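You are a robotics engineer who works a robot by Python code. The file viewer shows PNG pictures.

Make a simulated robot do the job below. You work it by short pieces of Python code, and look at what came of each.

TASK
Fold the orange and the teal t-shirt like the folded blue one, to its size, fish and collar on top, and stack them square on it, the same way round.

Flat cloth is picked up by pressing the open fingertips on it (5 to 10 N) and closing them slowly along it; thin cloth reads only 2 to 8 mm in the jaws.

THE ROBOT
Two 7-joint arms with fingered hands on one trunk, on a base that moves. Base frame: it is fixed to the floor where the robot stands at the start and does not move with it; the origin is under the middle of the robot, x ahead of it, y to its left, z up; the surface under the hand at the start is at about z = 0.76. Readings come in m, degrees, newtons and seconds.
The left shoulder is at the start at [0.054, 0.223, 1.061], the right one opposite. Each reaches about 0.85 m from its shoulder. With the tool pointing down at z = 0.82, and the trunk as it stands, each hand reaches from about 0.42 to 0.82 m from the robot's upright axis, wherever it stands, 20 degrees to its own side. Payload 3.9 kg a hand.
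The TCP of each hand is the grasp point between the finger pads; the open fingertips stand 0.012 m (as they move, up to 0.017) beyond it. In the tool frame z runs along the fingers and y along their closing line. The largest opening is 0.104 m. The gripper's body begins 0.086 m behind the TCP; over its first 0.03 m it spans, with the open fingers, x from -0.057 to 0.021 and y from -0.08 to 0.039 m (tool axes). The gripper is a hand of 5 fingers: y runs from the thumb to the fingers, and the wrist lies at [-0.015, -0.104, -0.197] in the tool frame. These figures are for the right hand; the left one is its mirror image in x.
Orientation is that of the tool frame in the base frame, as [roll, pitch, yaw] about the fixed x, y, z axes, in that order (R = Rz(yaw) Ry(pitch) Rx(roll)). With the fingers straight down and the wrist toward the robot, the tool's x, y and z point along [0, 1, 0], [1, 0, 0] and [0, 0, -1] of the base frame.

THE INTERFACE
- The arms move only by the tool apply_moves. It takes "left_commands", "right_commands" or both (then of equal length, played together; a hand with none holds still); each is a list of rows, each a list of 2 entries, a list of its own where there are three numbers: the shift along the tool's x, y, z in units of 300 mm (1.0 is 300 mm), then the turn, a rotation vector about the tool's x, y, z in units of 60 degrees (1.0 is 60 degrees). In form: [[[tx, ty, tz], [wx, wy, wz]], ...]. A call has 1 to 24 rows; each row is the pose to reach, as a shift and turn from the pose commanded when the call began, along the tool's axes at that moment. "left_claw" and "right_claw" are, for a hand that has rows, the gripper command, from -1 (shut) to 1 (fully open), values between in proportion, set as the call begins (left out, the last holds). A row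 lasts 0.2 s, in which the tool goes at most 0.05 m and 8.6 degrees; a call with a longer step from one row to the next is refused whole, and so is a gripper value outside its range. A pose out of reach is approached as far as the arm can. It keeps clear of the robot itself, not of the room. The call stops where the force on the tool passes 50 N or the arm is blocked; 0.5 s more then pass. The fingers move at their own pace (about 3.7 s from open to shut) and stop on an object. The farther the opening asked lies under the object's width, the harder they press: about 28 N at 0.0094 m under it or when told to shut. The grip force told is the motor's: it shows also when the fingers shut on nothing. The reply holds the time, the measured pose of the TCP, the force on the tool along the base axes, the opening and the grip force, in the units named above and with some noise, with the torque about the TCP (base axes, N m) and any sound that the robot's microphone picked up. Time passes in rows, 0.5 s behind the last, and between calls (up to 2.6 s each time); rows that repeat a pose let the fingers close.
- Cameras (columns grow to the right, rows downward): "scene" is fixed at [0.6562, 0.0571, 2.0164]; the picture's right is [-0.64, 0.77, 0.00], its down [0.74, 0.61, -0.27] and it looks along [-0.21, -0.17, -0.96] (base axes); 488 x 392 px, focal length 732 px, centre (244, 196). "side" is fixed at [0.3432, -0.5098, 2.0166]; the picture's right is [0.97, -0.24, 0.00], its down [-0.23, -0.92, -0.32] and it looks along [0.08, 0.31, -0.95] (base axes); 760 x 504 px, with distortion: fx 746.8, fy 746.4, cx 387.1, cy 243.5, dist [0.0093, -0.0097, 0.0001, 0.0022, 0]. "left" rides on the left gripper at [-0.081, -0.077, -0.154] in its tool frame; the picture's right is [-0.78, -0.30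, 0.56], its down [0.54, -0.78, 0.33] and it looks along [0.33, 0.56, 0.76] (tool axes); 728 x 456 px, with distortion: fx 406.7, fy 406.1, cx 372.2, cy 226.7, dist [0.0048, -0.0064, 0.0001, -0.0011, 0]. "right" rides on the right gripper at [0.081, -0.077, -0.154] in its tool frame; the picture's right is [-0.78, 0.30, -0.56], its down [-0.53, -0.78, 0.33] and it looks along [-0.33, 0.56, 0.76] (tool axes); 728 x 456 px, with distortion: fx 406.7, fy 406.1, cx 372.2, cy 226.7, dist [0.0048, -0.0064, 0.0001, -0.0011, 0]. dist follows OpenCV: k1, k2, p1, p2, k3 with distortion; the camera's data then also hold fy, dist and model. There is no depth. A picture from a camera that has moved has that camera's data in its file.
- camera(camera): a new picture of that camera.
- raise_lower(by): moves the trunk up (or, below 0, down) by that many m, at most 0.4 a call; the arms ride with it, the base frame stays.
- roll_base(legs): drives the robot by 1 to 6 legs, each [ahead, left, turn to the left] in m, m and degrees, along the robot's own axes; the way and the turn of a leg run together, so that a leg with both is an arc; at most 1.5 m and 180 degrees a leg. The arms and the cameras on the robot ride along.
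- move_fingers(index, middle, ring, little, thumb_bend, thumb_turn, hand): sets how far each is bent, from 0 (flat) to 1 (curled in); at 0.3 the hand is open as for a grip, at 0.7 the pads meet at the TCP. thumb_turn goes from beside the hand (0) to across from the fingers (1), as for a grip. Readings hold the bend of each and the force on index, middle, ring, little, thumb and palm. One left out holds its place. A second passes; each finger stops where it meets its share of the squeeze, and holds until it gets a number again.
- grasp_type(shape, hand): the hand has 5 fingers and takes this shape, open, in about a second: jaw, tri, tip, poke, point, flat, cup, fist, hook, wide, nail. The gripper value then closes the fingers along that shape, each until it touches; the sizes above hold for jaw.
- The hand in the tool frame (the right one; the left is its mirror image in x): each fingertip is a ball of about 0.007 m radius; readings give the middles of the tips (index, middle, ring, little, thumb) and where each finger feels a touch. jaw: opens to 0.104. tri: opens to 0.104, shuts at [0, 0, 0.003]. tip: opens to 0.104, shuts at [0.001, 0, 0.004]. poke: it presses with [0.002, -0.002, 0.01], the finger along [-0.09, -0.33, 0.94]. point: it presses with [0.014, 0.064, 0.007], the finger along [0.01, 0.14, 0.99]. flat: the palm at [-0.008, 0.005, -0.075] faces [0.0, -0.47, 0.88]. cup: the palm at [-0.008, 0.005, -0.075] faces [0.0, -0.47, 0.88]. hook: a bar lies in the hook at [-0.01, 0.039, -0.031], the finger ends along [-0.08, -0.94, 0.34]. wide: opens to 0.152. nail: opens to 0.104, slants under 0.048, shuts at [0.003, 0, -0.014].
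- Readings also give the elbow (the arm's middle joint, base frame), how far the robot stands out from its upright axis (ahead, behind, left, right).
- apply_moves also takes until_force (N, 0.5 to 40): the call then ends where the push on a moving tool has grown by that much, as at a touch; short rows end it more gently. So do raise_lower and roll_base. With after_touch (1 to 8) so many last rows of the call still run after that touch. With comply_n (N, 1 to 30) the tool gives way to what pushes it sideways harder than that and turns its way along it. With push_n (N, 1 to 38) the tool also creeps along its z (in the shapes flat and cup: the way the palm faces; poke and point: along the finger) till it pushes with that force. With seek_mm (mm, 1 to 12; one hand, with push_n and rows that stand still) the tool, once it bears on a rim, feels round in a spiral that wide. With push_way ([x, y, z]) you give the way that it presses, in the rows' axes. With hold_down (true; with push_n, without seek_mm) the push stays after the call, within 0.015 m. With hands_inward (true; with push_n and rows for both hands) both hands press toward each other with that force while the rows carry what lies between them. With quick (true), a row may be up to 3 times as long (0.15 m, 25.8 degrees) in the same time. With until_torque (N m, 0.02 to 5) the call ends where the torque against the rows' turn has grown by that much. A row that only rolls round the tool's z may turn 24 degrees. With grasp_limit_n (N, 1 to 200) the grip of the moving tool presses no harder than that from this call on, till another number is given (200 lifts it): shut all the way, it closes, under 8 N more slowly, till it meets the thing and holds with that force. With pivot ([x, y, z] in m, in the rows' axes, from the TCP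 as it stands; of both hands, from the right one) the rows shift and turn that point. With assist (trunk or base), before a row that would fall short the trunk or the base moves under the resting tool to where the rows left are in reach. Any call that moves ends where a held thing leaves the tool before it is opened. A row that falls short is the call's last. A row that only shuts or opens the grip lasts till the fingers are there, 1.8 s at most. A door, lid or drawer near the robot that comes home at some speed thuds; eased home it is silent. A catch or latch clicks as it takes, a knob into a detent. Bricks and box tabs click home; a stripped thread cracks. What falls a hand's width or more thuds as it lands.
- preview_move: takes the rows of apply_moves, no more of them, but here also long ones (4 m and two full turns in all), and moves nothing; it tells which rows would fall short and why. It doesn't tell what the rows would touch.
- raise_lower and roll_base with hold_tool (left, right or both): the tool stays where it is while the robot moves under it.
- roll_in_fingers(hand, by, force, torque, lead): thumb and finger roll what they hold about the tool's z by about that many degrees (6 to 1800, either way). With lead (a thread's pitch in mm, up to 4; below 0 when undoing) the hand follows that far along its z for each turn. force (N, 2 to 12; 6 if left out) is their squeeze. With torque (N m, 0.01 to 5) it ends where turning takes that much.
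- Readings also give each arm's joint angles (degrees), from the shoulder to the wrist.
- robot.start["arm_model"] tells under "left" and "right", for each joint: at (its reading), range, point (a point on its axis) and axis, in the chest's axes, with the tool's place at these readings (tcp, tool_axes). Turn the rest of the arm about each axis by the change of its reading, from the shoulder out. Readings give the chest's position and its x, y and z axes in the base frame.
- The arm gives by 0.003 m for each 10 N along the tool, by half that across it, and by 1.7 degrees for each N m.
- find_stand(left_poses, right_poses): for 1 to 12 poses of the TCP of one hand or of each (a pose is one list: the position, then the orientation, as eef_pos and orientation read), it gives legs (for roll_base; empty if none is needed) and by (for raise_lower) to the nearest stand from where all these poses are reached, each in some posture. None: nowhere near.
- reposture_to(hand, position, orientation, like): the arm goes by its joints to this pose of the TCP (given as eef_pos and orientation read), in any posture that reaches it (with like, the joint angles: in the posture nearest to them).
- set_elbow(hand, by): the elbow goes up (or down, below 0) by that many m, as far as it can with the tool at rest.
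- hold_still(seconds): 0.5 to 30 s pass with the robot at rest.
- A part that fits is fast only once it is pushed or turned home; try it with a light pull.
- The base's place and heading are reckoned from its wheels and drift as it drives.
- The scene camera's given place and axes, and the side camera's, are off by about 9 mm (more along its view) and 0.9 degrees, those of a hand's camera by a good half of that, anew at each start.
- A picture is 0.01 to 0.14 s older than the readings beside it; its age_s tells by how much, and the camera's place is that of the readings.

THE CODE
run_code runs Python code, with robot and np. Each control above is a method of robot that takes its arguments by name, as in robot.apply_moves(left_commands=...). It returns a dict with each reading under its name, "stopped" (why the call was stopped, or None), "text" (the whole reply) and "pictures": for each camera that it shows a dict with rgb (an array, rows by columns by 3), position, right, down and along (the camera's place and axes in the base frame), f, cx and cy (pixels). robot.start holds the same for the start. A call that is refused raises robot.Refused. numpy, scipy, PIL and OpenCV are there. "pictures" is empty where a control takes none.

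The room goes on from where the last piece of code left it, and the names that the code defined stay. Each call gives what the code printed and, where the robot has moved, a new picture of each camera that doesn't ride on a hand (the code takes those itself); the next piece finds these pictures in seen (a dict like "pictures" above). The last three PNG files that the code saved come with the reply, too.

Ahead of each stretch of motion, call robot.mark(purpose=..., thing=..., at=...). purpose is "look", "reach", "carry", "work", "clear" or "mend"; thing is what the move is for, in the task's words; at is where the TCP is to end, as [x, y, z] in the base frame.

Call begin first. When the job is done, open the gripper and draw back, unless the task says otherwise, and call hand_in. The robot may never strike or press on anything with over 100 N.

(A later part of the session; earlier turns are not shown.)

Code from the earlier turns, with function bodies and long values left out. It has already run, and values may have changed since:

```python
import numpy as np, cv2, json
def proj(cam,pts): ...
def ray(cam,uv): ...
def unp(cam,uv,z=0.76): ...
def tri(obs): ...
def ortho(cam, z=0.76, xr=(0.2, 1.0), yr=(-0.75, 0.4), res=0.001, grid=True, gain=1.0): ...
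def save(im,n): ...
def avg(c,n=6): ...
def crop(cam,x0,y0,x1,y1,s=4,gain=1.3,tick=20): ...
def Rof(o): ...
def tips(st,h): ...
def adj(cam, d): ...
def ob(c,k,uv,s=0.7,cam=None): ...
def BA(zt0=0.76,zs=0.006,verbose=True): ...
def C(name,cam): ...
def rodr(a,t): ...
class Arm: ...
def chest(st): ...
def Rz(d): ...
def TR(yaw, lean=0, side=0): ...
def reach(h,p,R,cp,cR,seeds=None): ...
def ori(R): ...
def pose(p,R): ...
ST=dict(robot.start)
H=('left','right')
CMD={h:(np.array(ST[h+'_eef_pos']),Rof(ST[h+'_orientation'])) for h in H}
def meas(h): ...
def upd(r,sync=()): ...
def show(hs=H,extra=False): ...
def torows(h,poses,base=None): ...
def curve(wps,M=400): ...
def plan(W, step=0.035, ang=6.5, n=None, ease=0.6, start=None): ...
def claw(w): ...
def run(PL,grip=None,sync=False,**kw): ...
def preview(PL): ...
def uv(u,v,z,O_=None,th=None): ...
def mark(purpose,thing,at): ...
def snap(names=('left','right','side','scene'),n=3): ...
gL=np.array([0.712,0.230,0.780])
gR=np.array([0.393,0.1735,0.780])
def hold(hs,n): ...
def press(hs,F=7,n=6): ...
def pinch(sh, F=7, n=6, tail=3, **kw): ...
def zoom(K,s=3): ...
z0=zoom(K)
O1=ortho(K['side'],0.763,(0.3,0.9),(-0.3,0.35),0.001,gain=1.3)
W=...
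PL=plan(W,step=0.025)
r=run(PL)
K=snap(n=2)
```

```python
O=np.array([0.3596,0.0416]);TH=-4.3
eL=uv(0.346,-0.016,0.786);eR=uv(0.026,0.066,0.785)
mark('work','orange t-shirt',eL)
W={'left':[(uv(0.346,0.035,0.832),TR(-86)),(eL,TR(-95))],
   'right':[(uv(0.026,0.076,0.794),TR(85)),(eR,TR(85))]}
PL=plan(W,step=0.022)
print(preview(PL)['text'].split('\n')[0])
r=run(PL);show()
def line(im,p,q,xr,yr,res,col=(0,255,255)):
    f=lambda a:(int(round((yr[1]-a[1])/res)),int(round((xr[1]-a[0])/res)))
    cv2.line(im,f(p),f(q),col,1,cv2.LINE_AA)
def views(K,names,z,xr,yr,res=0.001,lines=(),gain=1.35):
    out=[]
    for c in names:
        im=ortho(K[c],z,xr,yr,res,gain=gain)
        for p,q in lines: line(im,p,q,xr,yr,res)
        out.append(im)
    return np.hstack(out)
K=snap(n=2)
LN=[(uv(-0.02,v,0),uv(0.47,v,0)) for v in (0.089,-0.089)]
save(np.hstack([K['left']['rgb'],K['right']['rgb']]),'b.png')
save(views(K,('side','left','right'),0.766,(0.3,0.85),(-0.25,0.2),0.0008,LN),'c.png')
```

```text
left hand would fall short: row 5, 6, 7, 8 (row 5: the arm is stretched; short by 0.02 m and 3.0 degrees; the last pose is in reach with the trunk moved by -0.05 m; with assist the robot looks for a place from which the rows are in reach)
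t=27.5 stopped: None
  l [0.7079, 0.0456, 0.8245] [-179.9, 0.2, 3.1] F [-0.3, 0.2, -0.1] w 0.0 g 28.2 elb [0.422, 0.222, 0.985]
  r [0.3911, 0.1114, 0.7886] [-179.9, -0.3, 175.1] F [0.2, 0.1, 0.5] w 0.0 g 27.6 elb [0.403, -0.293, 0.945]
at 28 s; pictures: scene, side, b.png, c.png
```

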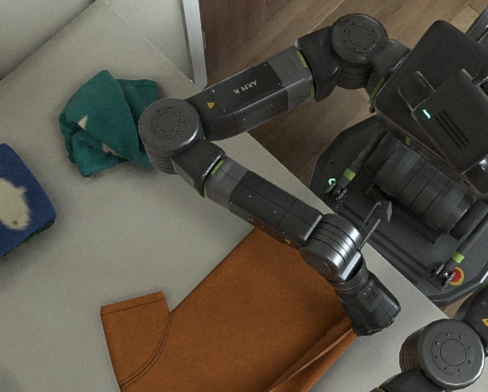

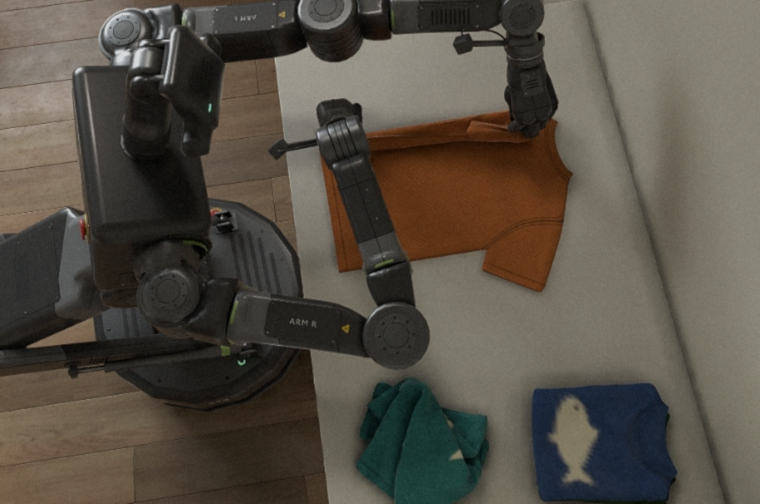

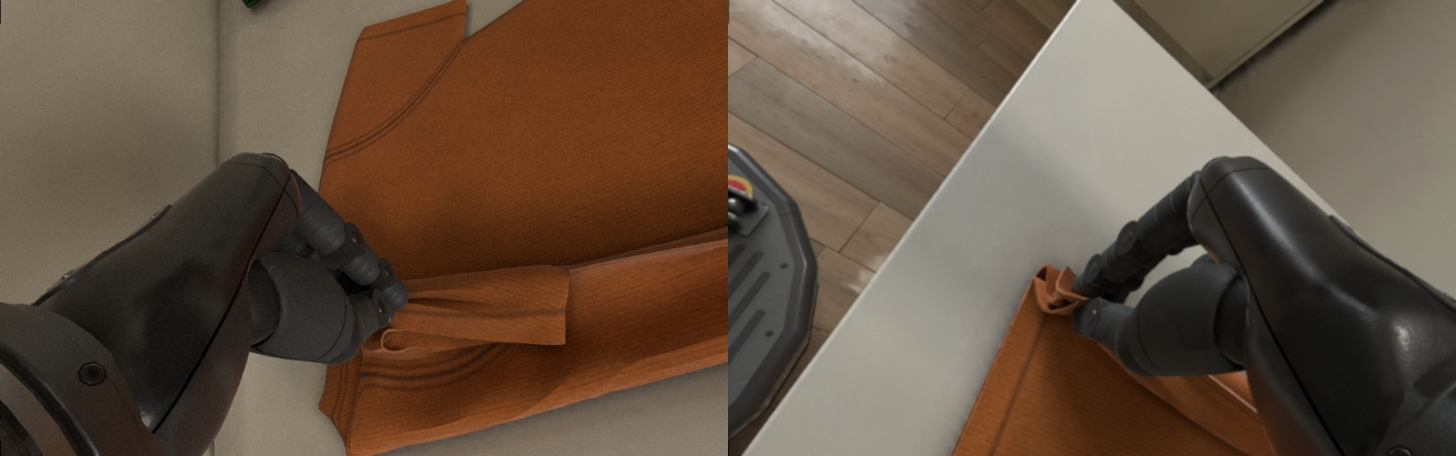

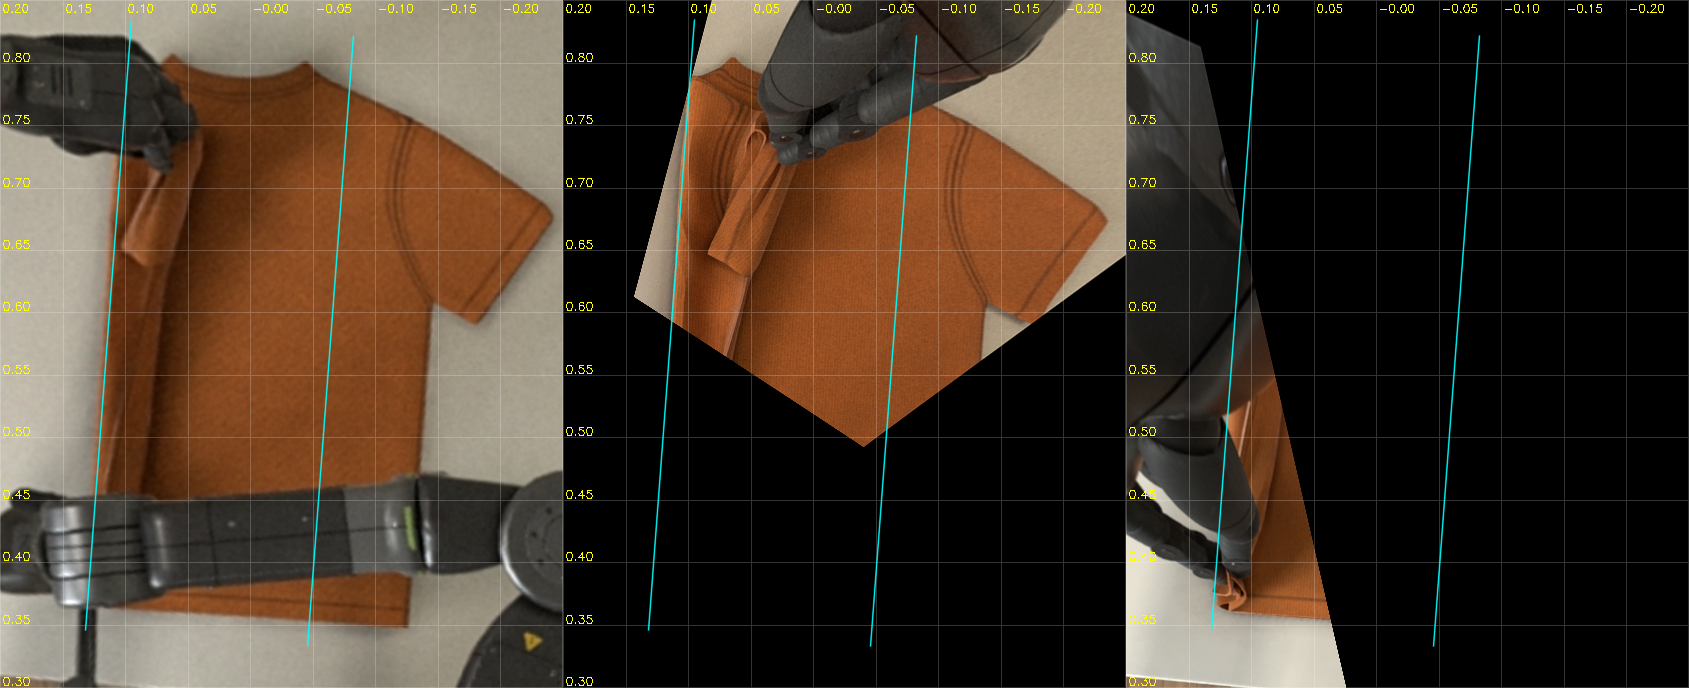

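```python
def go(W,grip=None,step=0.035,ang=6.5,n=None,ease=0.6,force=False,**kw):
    PL=plan(W,step=step,ang=ang,n=n,ease=ease)
    t=preview(PL)['text']
    if 'every row is in reach' not in t and not force:
        raise RuntimeError(t[:900])
    r=run(PL,grip=grip,**kw)
    x=[l for l in r['text'].split('\n') if any(k in l for k in('short','sound','blocked','left the','slipp'))]
    if x: print('NOTE',x)
    return r
eL=uv(0.346,0.002,0.784);eR=uv(0.026,0.068,0.781)
mark('work','orange t-shirt',eL)
go({'left':[(uv(0.346,0.012,0.805),TR(-76)),(eL,TR(-68))],'right':[(uv(0.026,0.070,0.785),TR(85)),(eR,TR(85))]},step=0.02);show()
K=snap(('left','right'),2);b0=np.hstack([K['left']['rgb'],K['right']['rgb']])
mark('clear','orange t-shirt',uv(0.34,-0.04,0.83))
go({'left':[(uv(0.346,-0.012,0.783),TR(-64)),(uv(0.345,-0.030,0.783),TR(-60)),(uv(0.343,-0.048,0.788),TR(-56)),(uv(0.335,-0.055,0.85),TR(-52))],
    'right':[(uv(0.026,0.046,0.779),TR(85)),(uv(0.026,0.018,0.778),TR(85)),(uv(0.026,-0.012,0.780),TR(85)),(uv(0.035,-0.04,0.85),TR(80))]},grip={'left':0.036,'right':0.036},step=0.016,ease=0.7);show()
K=snap(n=2)
save(np.vstack([b0,np.hstack([K['left']['rgb'],K['right']['rgb']])]),'b.png')
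save(views(K,('side','left','right'),0.766,(0.3,0.85),(-0.25,0.2),0.0008,LN),'c.png')
```

```text
t=28.7 stopped: None
  l [0.7022, 0.0177, 0.7841] [-179.9, -0.2, 21.9] F [-0.6, 0.4, 1.2] w 0.0 g 28.0 elb [0.429, 0.299, 0.974]
  r [0.391, 0.1079, 0.7816] [-179.9, -0.2, 175.1] F [0.5, -0.1, 1.0] w 0.0 g 27.8 elb [0.401, -0.297, 0.941]
t=32.0 stopped: None
  l [0.6866, -0.0383, 0.8501] [-179.9, 0.0, 37.9] F [-0.1, 0.2, -0.2] w 0.0367 g 0.1 elb [0.42, 0.271, 1.023]
  r [0.3921, -0.001, 0.8504] [-180.0, -0.4, 170.4] F [0.1, 0.0, 0.1] w 0.0363 g 0.2 elb [0.335, -0.393, 0.97]
at 32 s; pictures: scene, side, b.png, c.png
```

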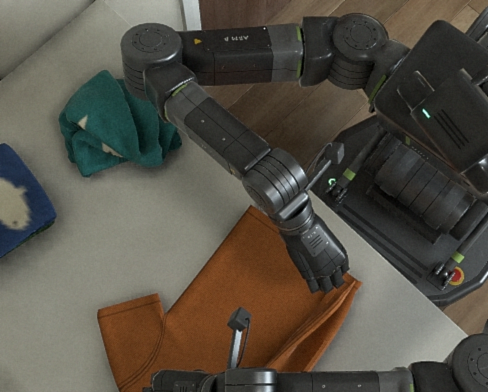

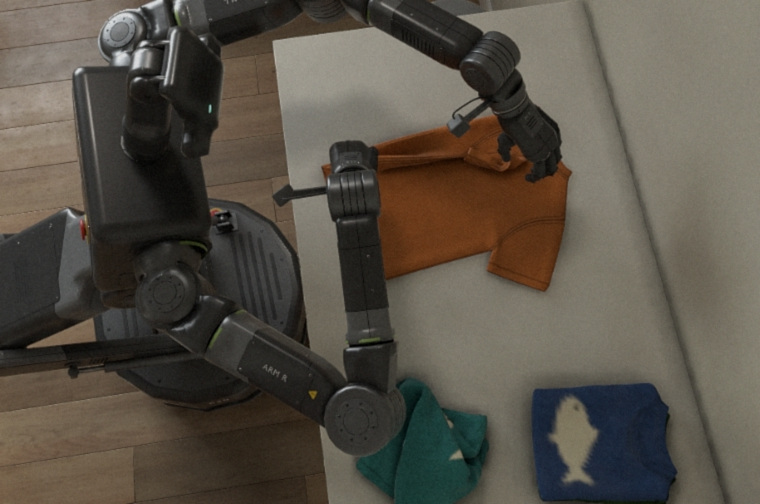

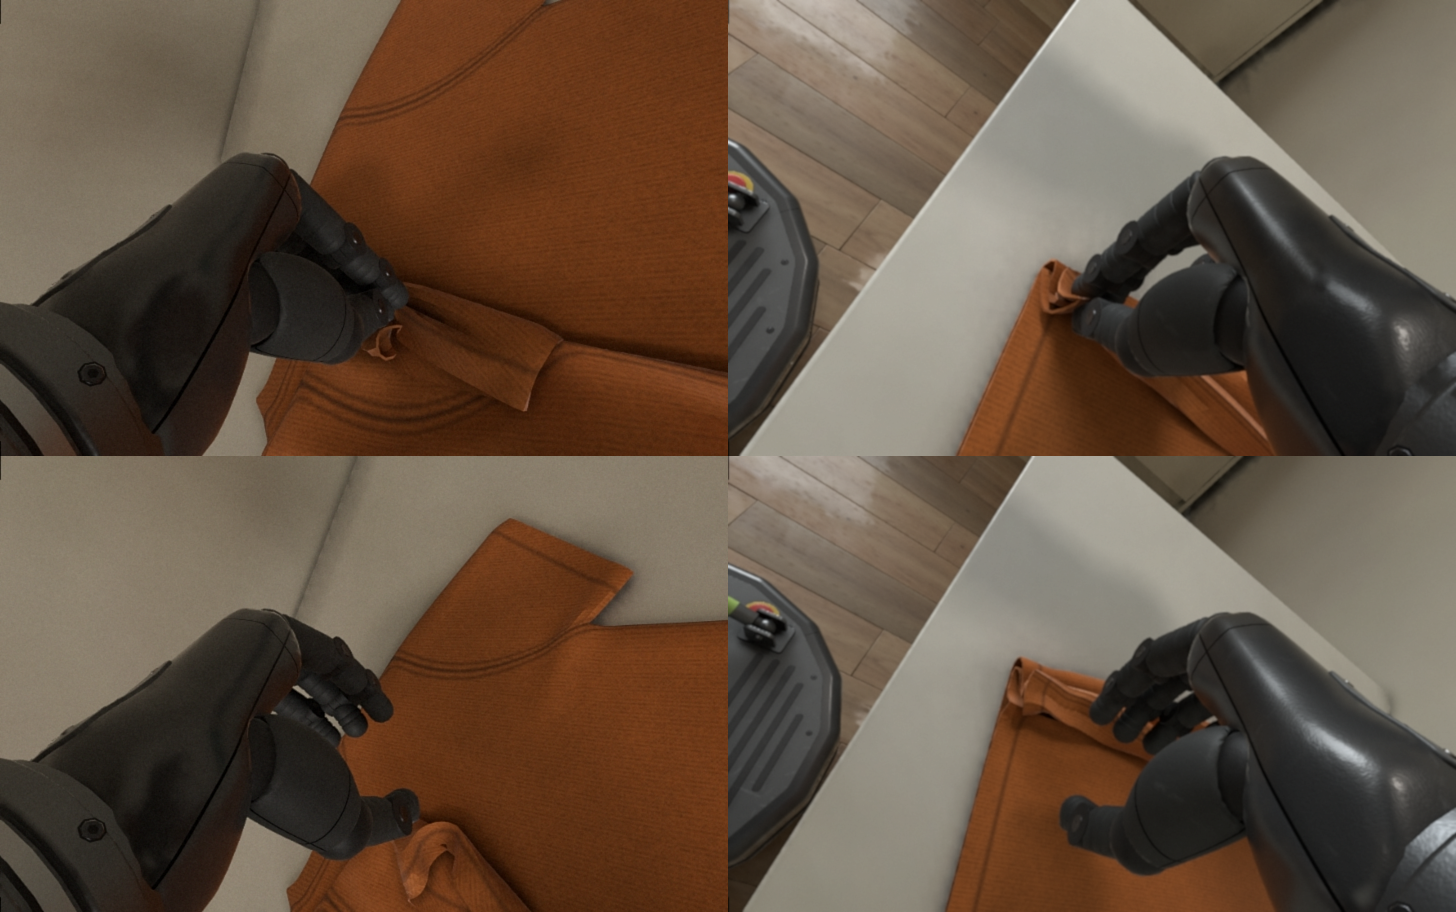

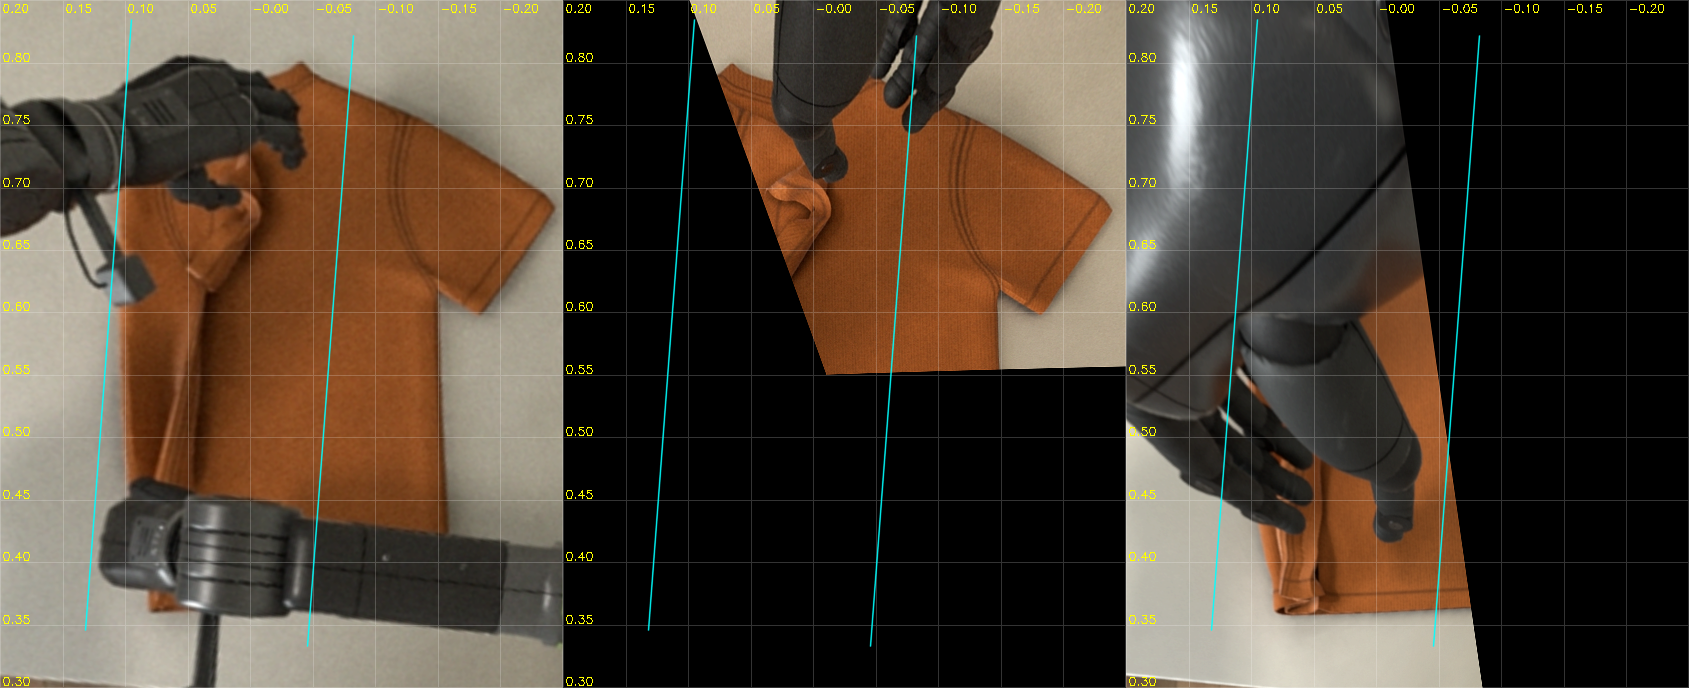

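```python
K=snap(n=5)
save(crop(K['right'],230,160,480,400,4,1.4,50),'a.png')
save(crop(K['side'],310,90,590,300,5,1.6,20),'b.png')
save(crop(K['scene'],220,240,400,392,6,1.6,20),'c.png')
```

```text
at 32 s; pictures: a.png, b.png, c.png
```

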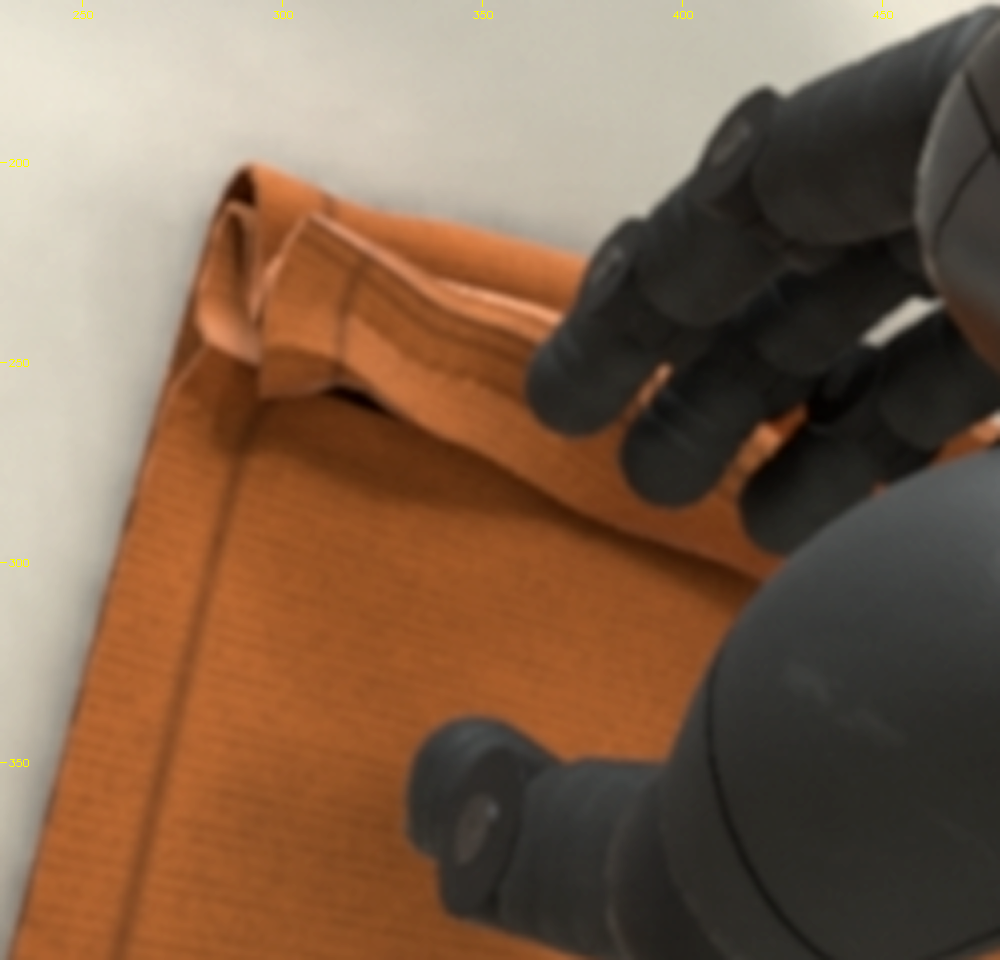

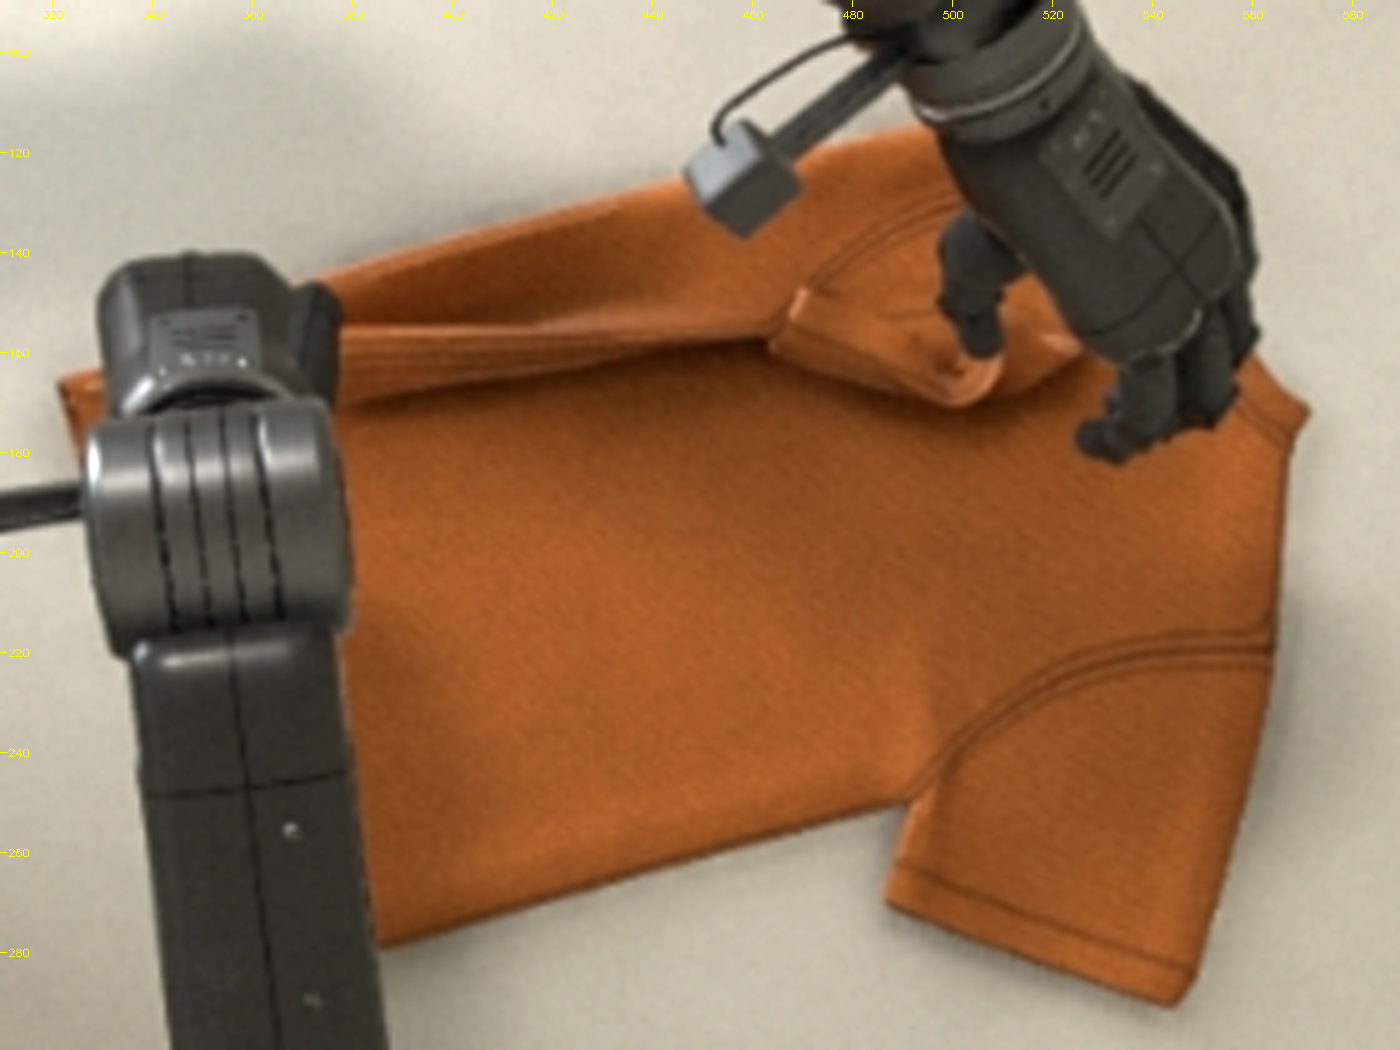

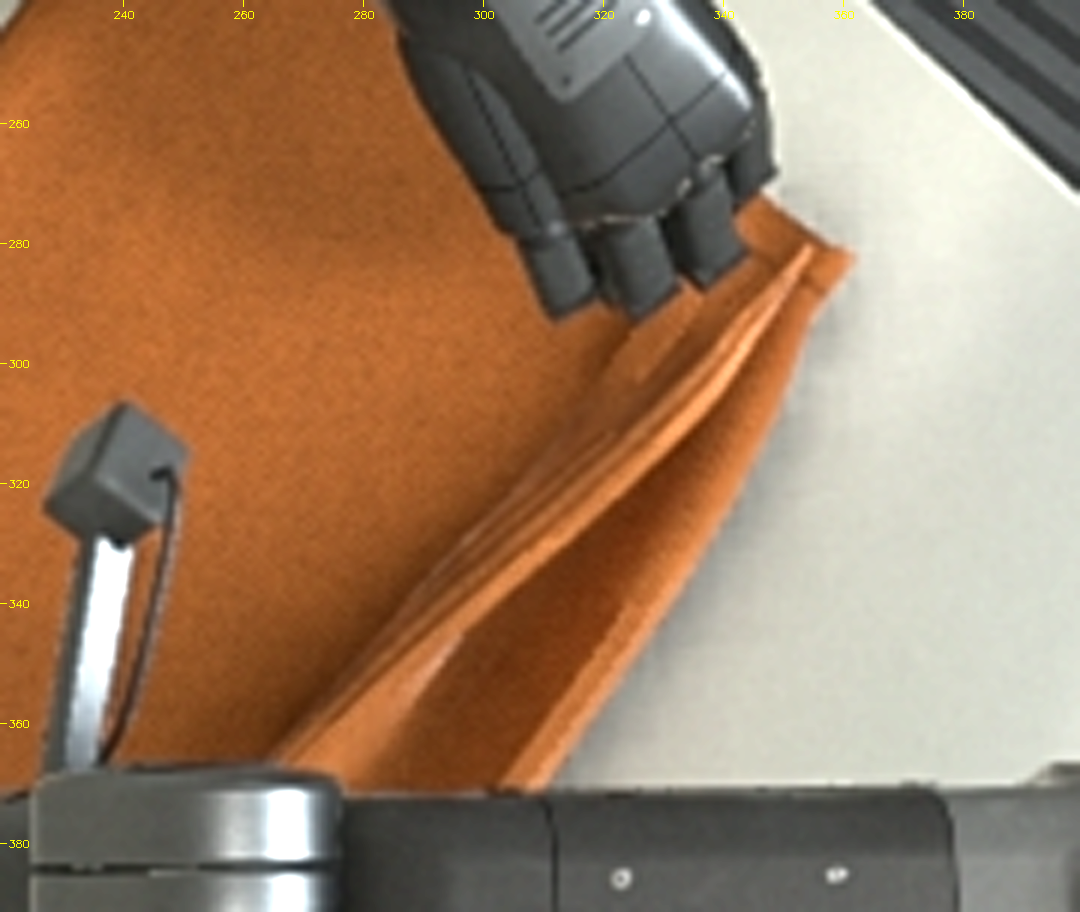

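```python
print('seam corner',tri([(K['right'],(307.5,213)),(K['scene'],(354.3,280.3))]))
print('fold corner',tri([(K['right'],(291,200.5)),(K['scene'],(361.3,282.5)),(K['side'],(321,166))]))
print('hemR',unp(K['scene'],[(250,206)],0.763))
def curve_tri(c1,uvs,c2,poly):
    poly=np.array(poly,float);t=np.linspace(0,len(poly)-1,400)
    pl=np.stack([np.interp(t,np.arange(len(poly)),poly[:,j]) for j in range(2)],1)
    out=[]
    for u_ in uvs:
        zs=np.arange(0.755,0.86,0.0005);ps=np.array([unp(c1,[u_],z)[0] for z in zs]);q=proj(c2,ps)
        d=np.linalg.norm(q[:,None]-pl[None],axis=2).min(1);out.append((np.round(ps[d.argmin()],4),round(d.min(),1)))
    return out
seam_scene=[(354.3,280.3),(348,290),(338,305),(320,319.5),(300,336),(283,351),(265,366.5)]
for o in curve_tri(K['side'],[(380,155.3),(400,155),(420,155),(440,155.7)],K['scene'],seam_scene): print(o)
for o in curve_tri(K['right'],[(320,222),(338,231),(365,238)],K['scene'],seam_scene): print(o)
save(crop(K['left'],330,310,560,456,5,1.8,20),'a.png')
```

```text
seam corner (array([0.36910906, 0.06582484, 0.78488617]), [array([0.4, 0.9]), array([ 0.4, -0.1])])
fold corner (array([0.36061983, 0.07785648, 0.76999439]), [array([0.9, 1.4]), array([ 0.7, -0.1]), array([-0. ,  0.1])])
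hemR [[ 0.37700452 -0.15879012  0.763     ]]
(array([0.4673, 0.06  , 0.798 ]), np.float64(0.1))
(array([0.5025, 0.0528, 0.796 ]), np.float64(0.2))
(array([0.5381, 0.0465, 0.791 ]), np.float64(0.1))
(array([0.574 , 0.0398, 0.7835]), np.float64(0.1))
(array([0.3802, 0.0666, 0.7805]), np.float64(0.1))
(array([0.396, 0.068, 0.777]), np.float64(0.1))
(array([0.4155, 0.0693, 0.7815]), np.float64(0.1))
at 32 s; pictures: a.png
```

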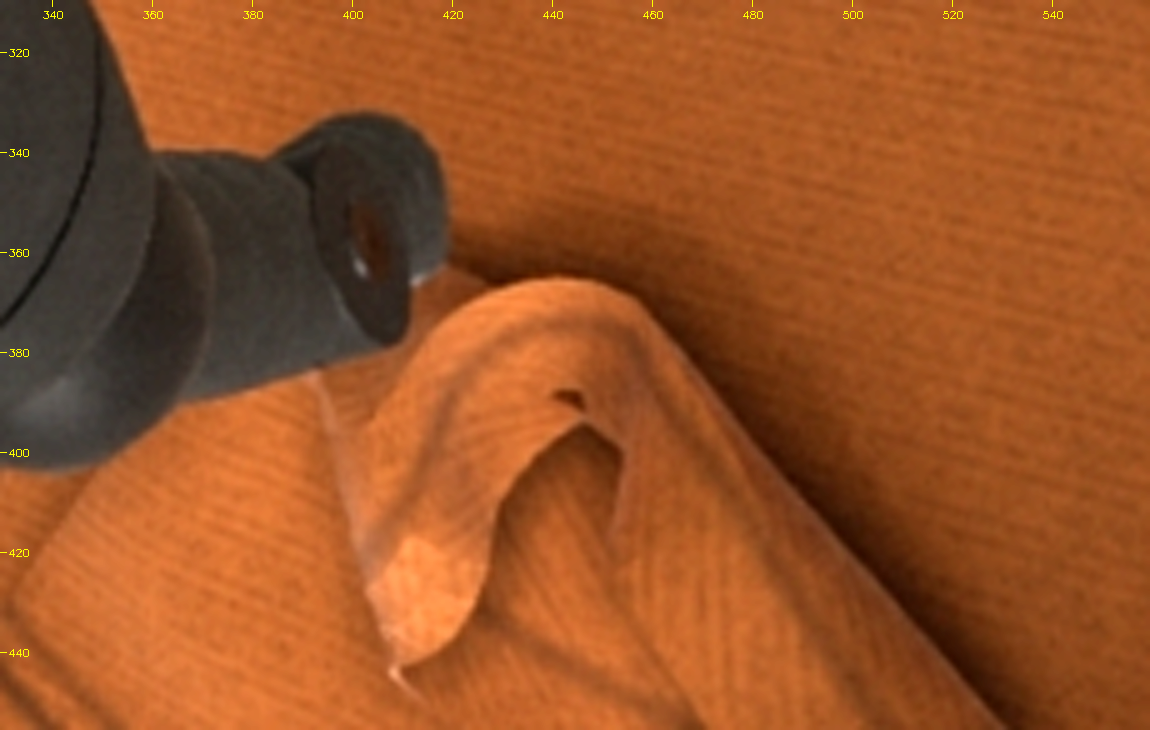

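```python
mark('mend','orange t-shirt',[0.412,0.066,0.79])
go({'left':[(np.array([0.698,0.035,0.832]),TR(-68))],'right':[(np.array([0.410,0.066,0.825]),TR(90))]},step=0.03);show()
K0=K;K=snap(n=4)
save(np.hstack([crop(K['left'],300,230,560,456,3,1.8,20),crop(K['right'],240,190,500,416,3,1.4,20)]),'a.png')
save(crop(K['side'],440,100,580,200,6,1.6,20),'b.png')
```

```text
t=33.3 stopped: None
  l [0.6952, 0.0352, 0.8325] [-179.9, -0.2, 21.8] F [-0.1, 0.1, 0.2] w 0.0367 g 0.1 elb [0.424, 0.318, 0.997]
  r [0.4107, 0.0668, 0.8252] [-179.9, -0.3, 179.9] F [-0.2, -0.2, 0.4] w 0.0363 g 0.0 elb [0.385, -0.33, 0.957]
at 33 s; pictures: scene, side, a.png, b.png
```

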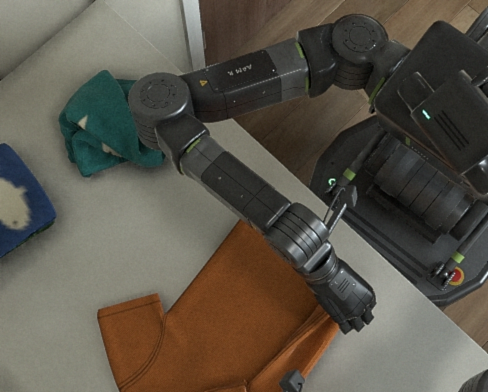

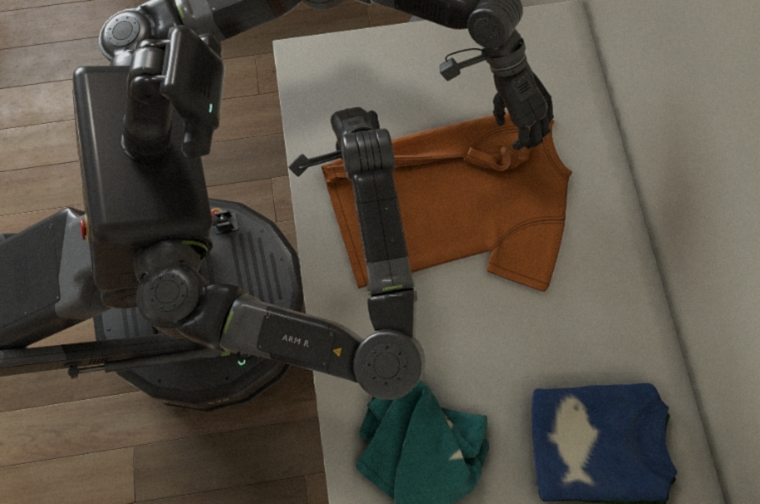

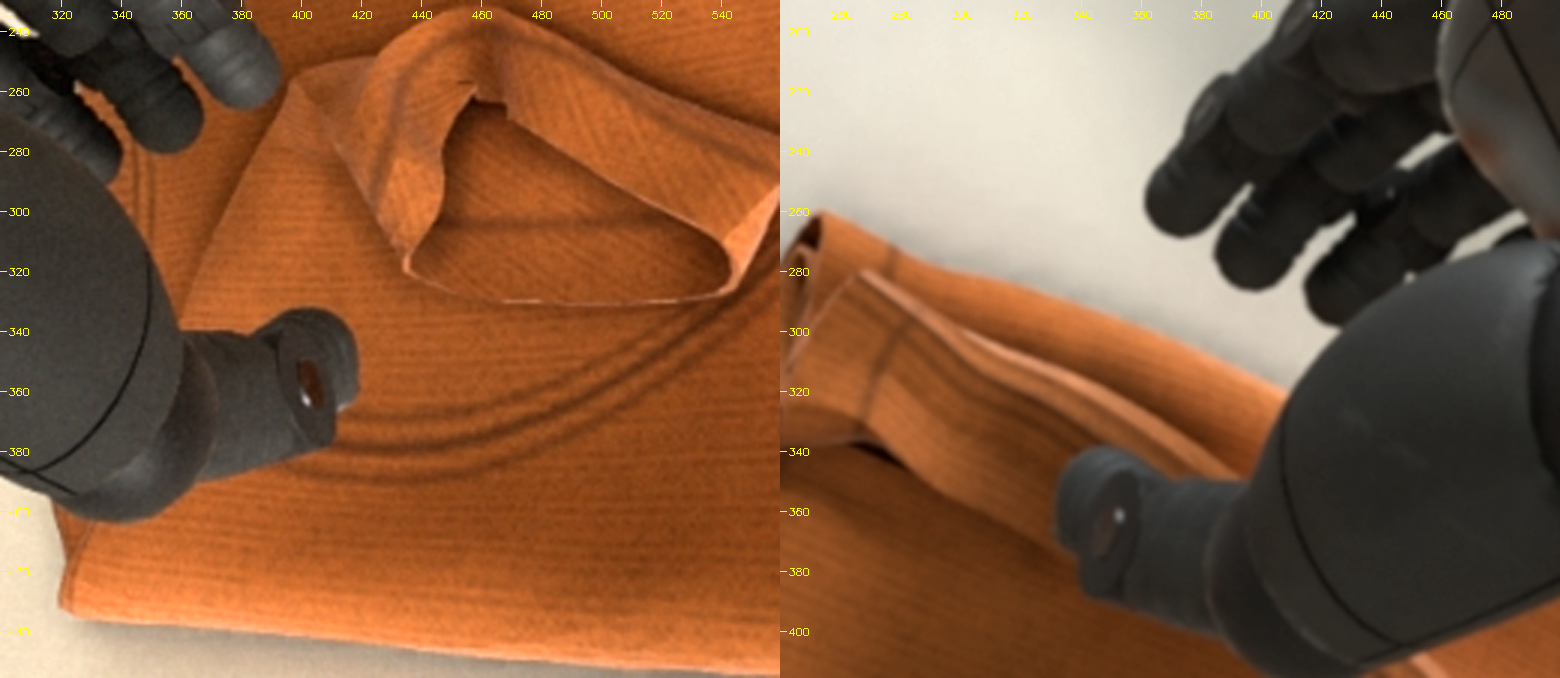

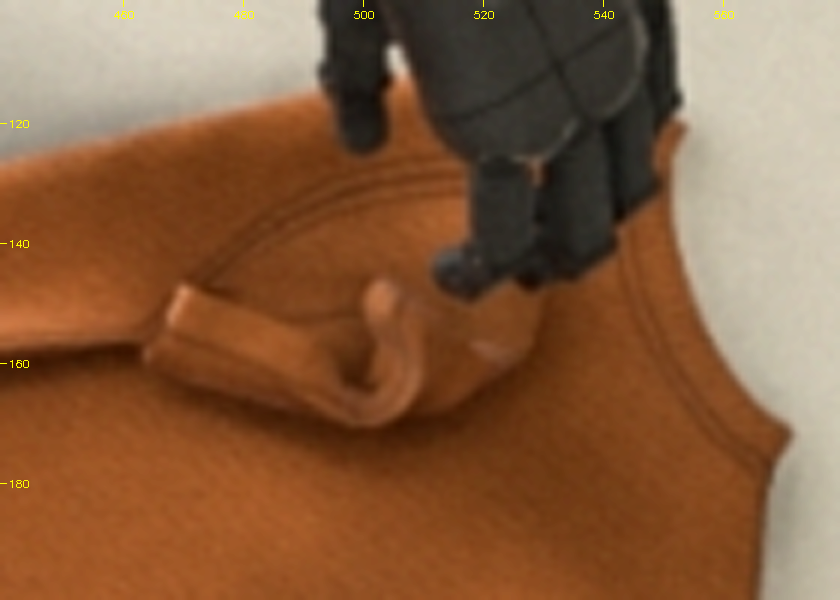

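```python
print('tip',tri([(K['left'],(435,319)),(K0['left'],(408,443)),(K['side'],(503,146.5))]))
print('notch',tri([(K['left'],(457,258)),(K0['left'],(443,388.5))]))
print('top fold',tri([(K['left'],(398,256)),(K['side'],(524,159))]))
print('low corner',tri([(K['left'],(544,322)),(K['side'],(470,147.5))]))
print('seam corner',tri([(K['right'],(268,280)),(K0['right'],(307.5,213))]))
print('stitch',tri([(K['right'],(283,291)),(K0['right'],(321,222))]))
print('shoulder fold',unp(K['left'],[(321,432),(440,444),(555,453)],0.768))
```

```text
tip (array([0.69365426, 0.03446221, 0.77496067]), [array([ 0.5, -0.8]), array([1.8, 0.6]), array([ 0.7, -0.5])])
notch (array([ 0.67921642, -0.00100208,  0.77363386]), [array([-1.8, -0.1]), array([1.7, 0.7])])
top fold (array([ 0.71622646, -0.00472556,  0.78467493]), [array([-4.1,  1.4]), array([-1.3,  1. ])])
low corner (array([0.63168301, 0.04313313, 0.7821876 ]), [array([0.5, 0. ]), array([ 0.1, -0. ])])
seam corner (array([0.36914435, 0.06715595, 0.78344973]), [array([0., 0.]), array([-0., -0.])])
stitch (array([0.37955443, 0.06595883, 0.78263419]), [array([0.6, 1. ]), array([-0.6, -0.7])])
shoulder fold [[0.78280662 0.09929686 0.768     ]
 [0.69774052 0.10120276 0.768     ]
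 [0.63858129 0.10144577 0.768     ]]
at 33 s; pictures: none, as the robot has not moved
```

```python
mark('mend','orange t-shirt',[0.697,0.024,0.783])
go({'left':[(np.array([0.697,0.025,0.805]),TR(-32)),(np.array([0.697,0.024,0.783]),TR(-25))],'right':[(np.array([0.402,0.066,0.803]),TR(90)),(np.array([0.400,0.066,0.785]),TR(90))]},step=0.02,ang=7.5);show()
K1=snap(('left','right'),2)
def shut(hs,n=7,**kw):
    a={}
    for h in hs: a[h+'_commands']=[[[0,0,0],[0,0,0]]]*n;a[h+'_claw']=-1
    return upd(robot.apply_moves(**a,**kw))
shut(H,n=6);show()
K=snap(('left','right'),2)
def zoom(K,s=3):
    return np.hstack([crop(K['left'],280,200,560,400,s,1.7,50),crop(K['right'],230,200,510,400,s,1.4,50)])
save(np.vstack([zoom(K1),zoom(K)]),'a.png')
```

```text
t=35.4 stopped: None
  l [0.6942, 0.0242, 0.7834] [-179.9, -0.4, 64.7] F [0.1, 0.1, 0.0] w 0.0367 g 0.0 elb [0.415, 0.314, 1.038]
  r [0.4001, 0.0657, 0.7847] [180.0, -0.2, 179.9] F [0.3, -0.1, 0.1] w 0.0363 g 0.0 elb [0.381, -0.336, 0.939]
t=38.9 stopped: None
  l [0.6943, 0.0243, 0.7832] [-179.8, -0.4, 64.6] F [0.0, 0.2, 0.0] w 0.0 g 28.2 elb [0.415, 0.314, 1.038]
  r [0.4002, 0.0657, 0.7849] [180.0, -0.2, 179.9] F [0.1, -0.2, 0.1] w 0.0 g 28.1 elb [0.381, -0.336, 0.939]
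at 39 s; pictures: scene, side, a.png
```

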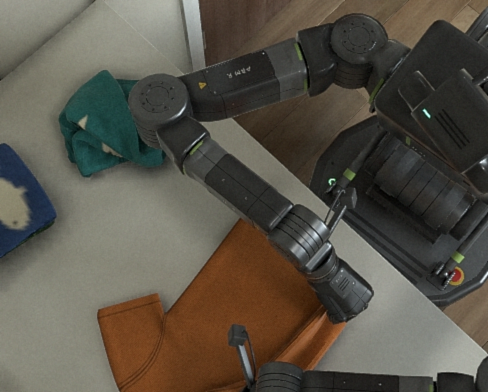

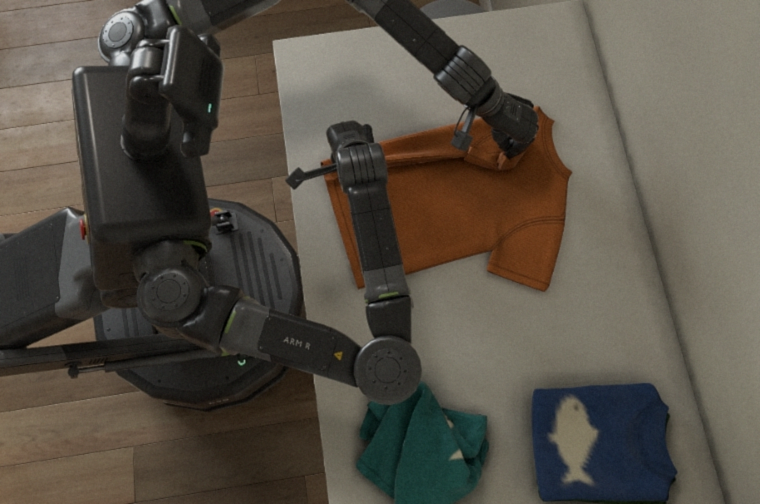

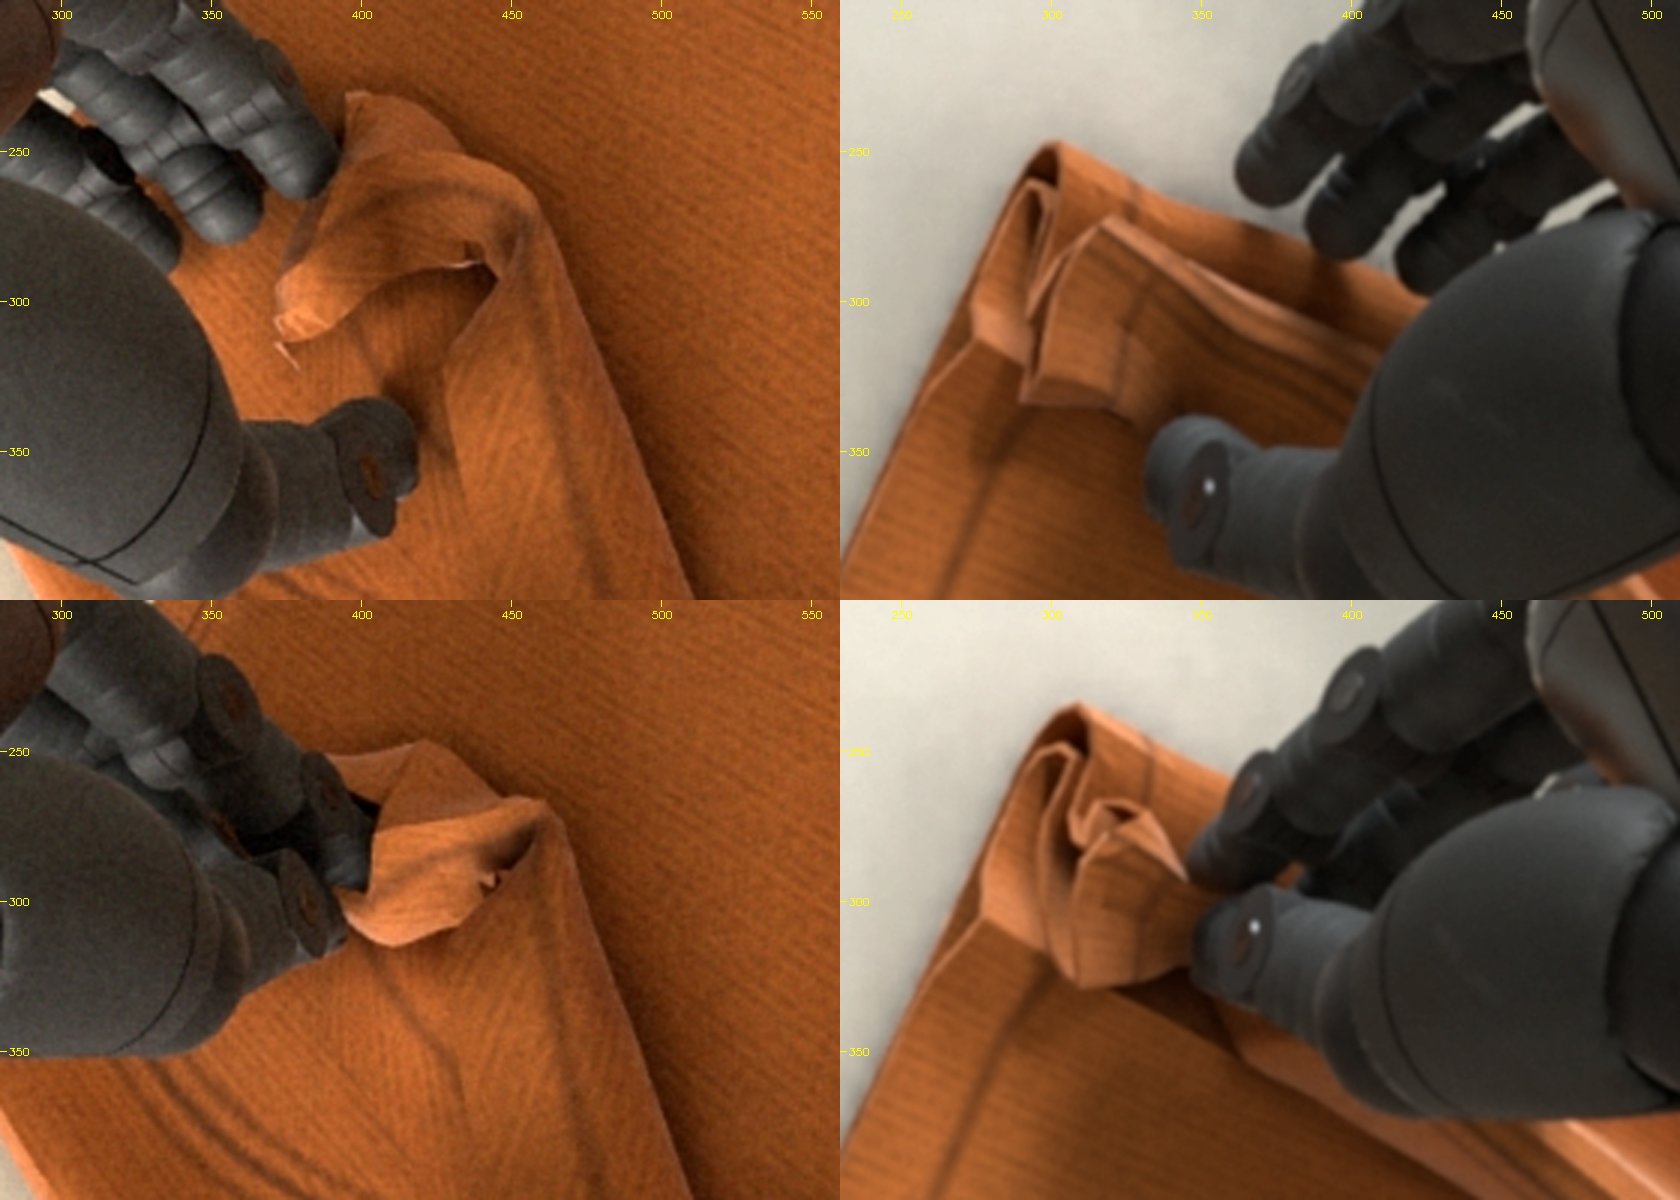

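```python
mark('mend','orange t-shirt',[0.692,-0.05,0.787])
go({'left':[(np.array([0.694,0.008,0.808]),TR(-30)),(np.array([0.693,-0.025,0.808]),TR(-35)),(np.array([0.692,-0.050,0.788]),TR(-40))],
    'right':[(np.array([0.400,0.058,0.803]),TR(90,5)),(np.array([0.401,0.040,0.802]),TR(90,14)),(np.array([0.402,0.026,0.788]),TR(90,20))]},step=0.018);show()
K=snap(n=2)
save(np.hstack([K['left']['rgb'],K['right']['rgb']]),'b.png')
save(views(K,('side','scene','left','right'),0.766,(0.3,0.85),(-0.25,0.15),0.001),'c.png')
```

```text
t=41.6 stopped: None
  l [0.6891, -0.0499, 0.7874] [-179.9, -0.1, 50.2] F [-0.1, 0.3, 0.0] w 0.0 g 28.5 elb [0.423, 0.263, 1.011]
  r [0.4025, 0.0267, 0.7879] [160.0, 0.0, -179.8] F [-0.2, -0.1, -0.1] w 0.0 g 27.7 elb [0.305, -0.415, 0.886]
at 42 s; pictures: scene, side, b.png, c.png
```

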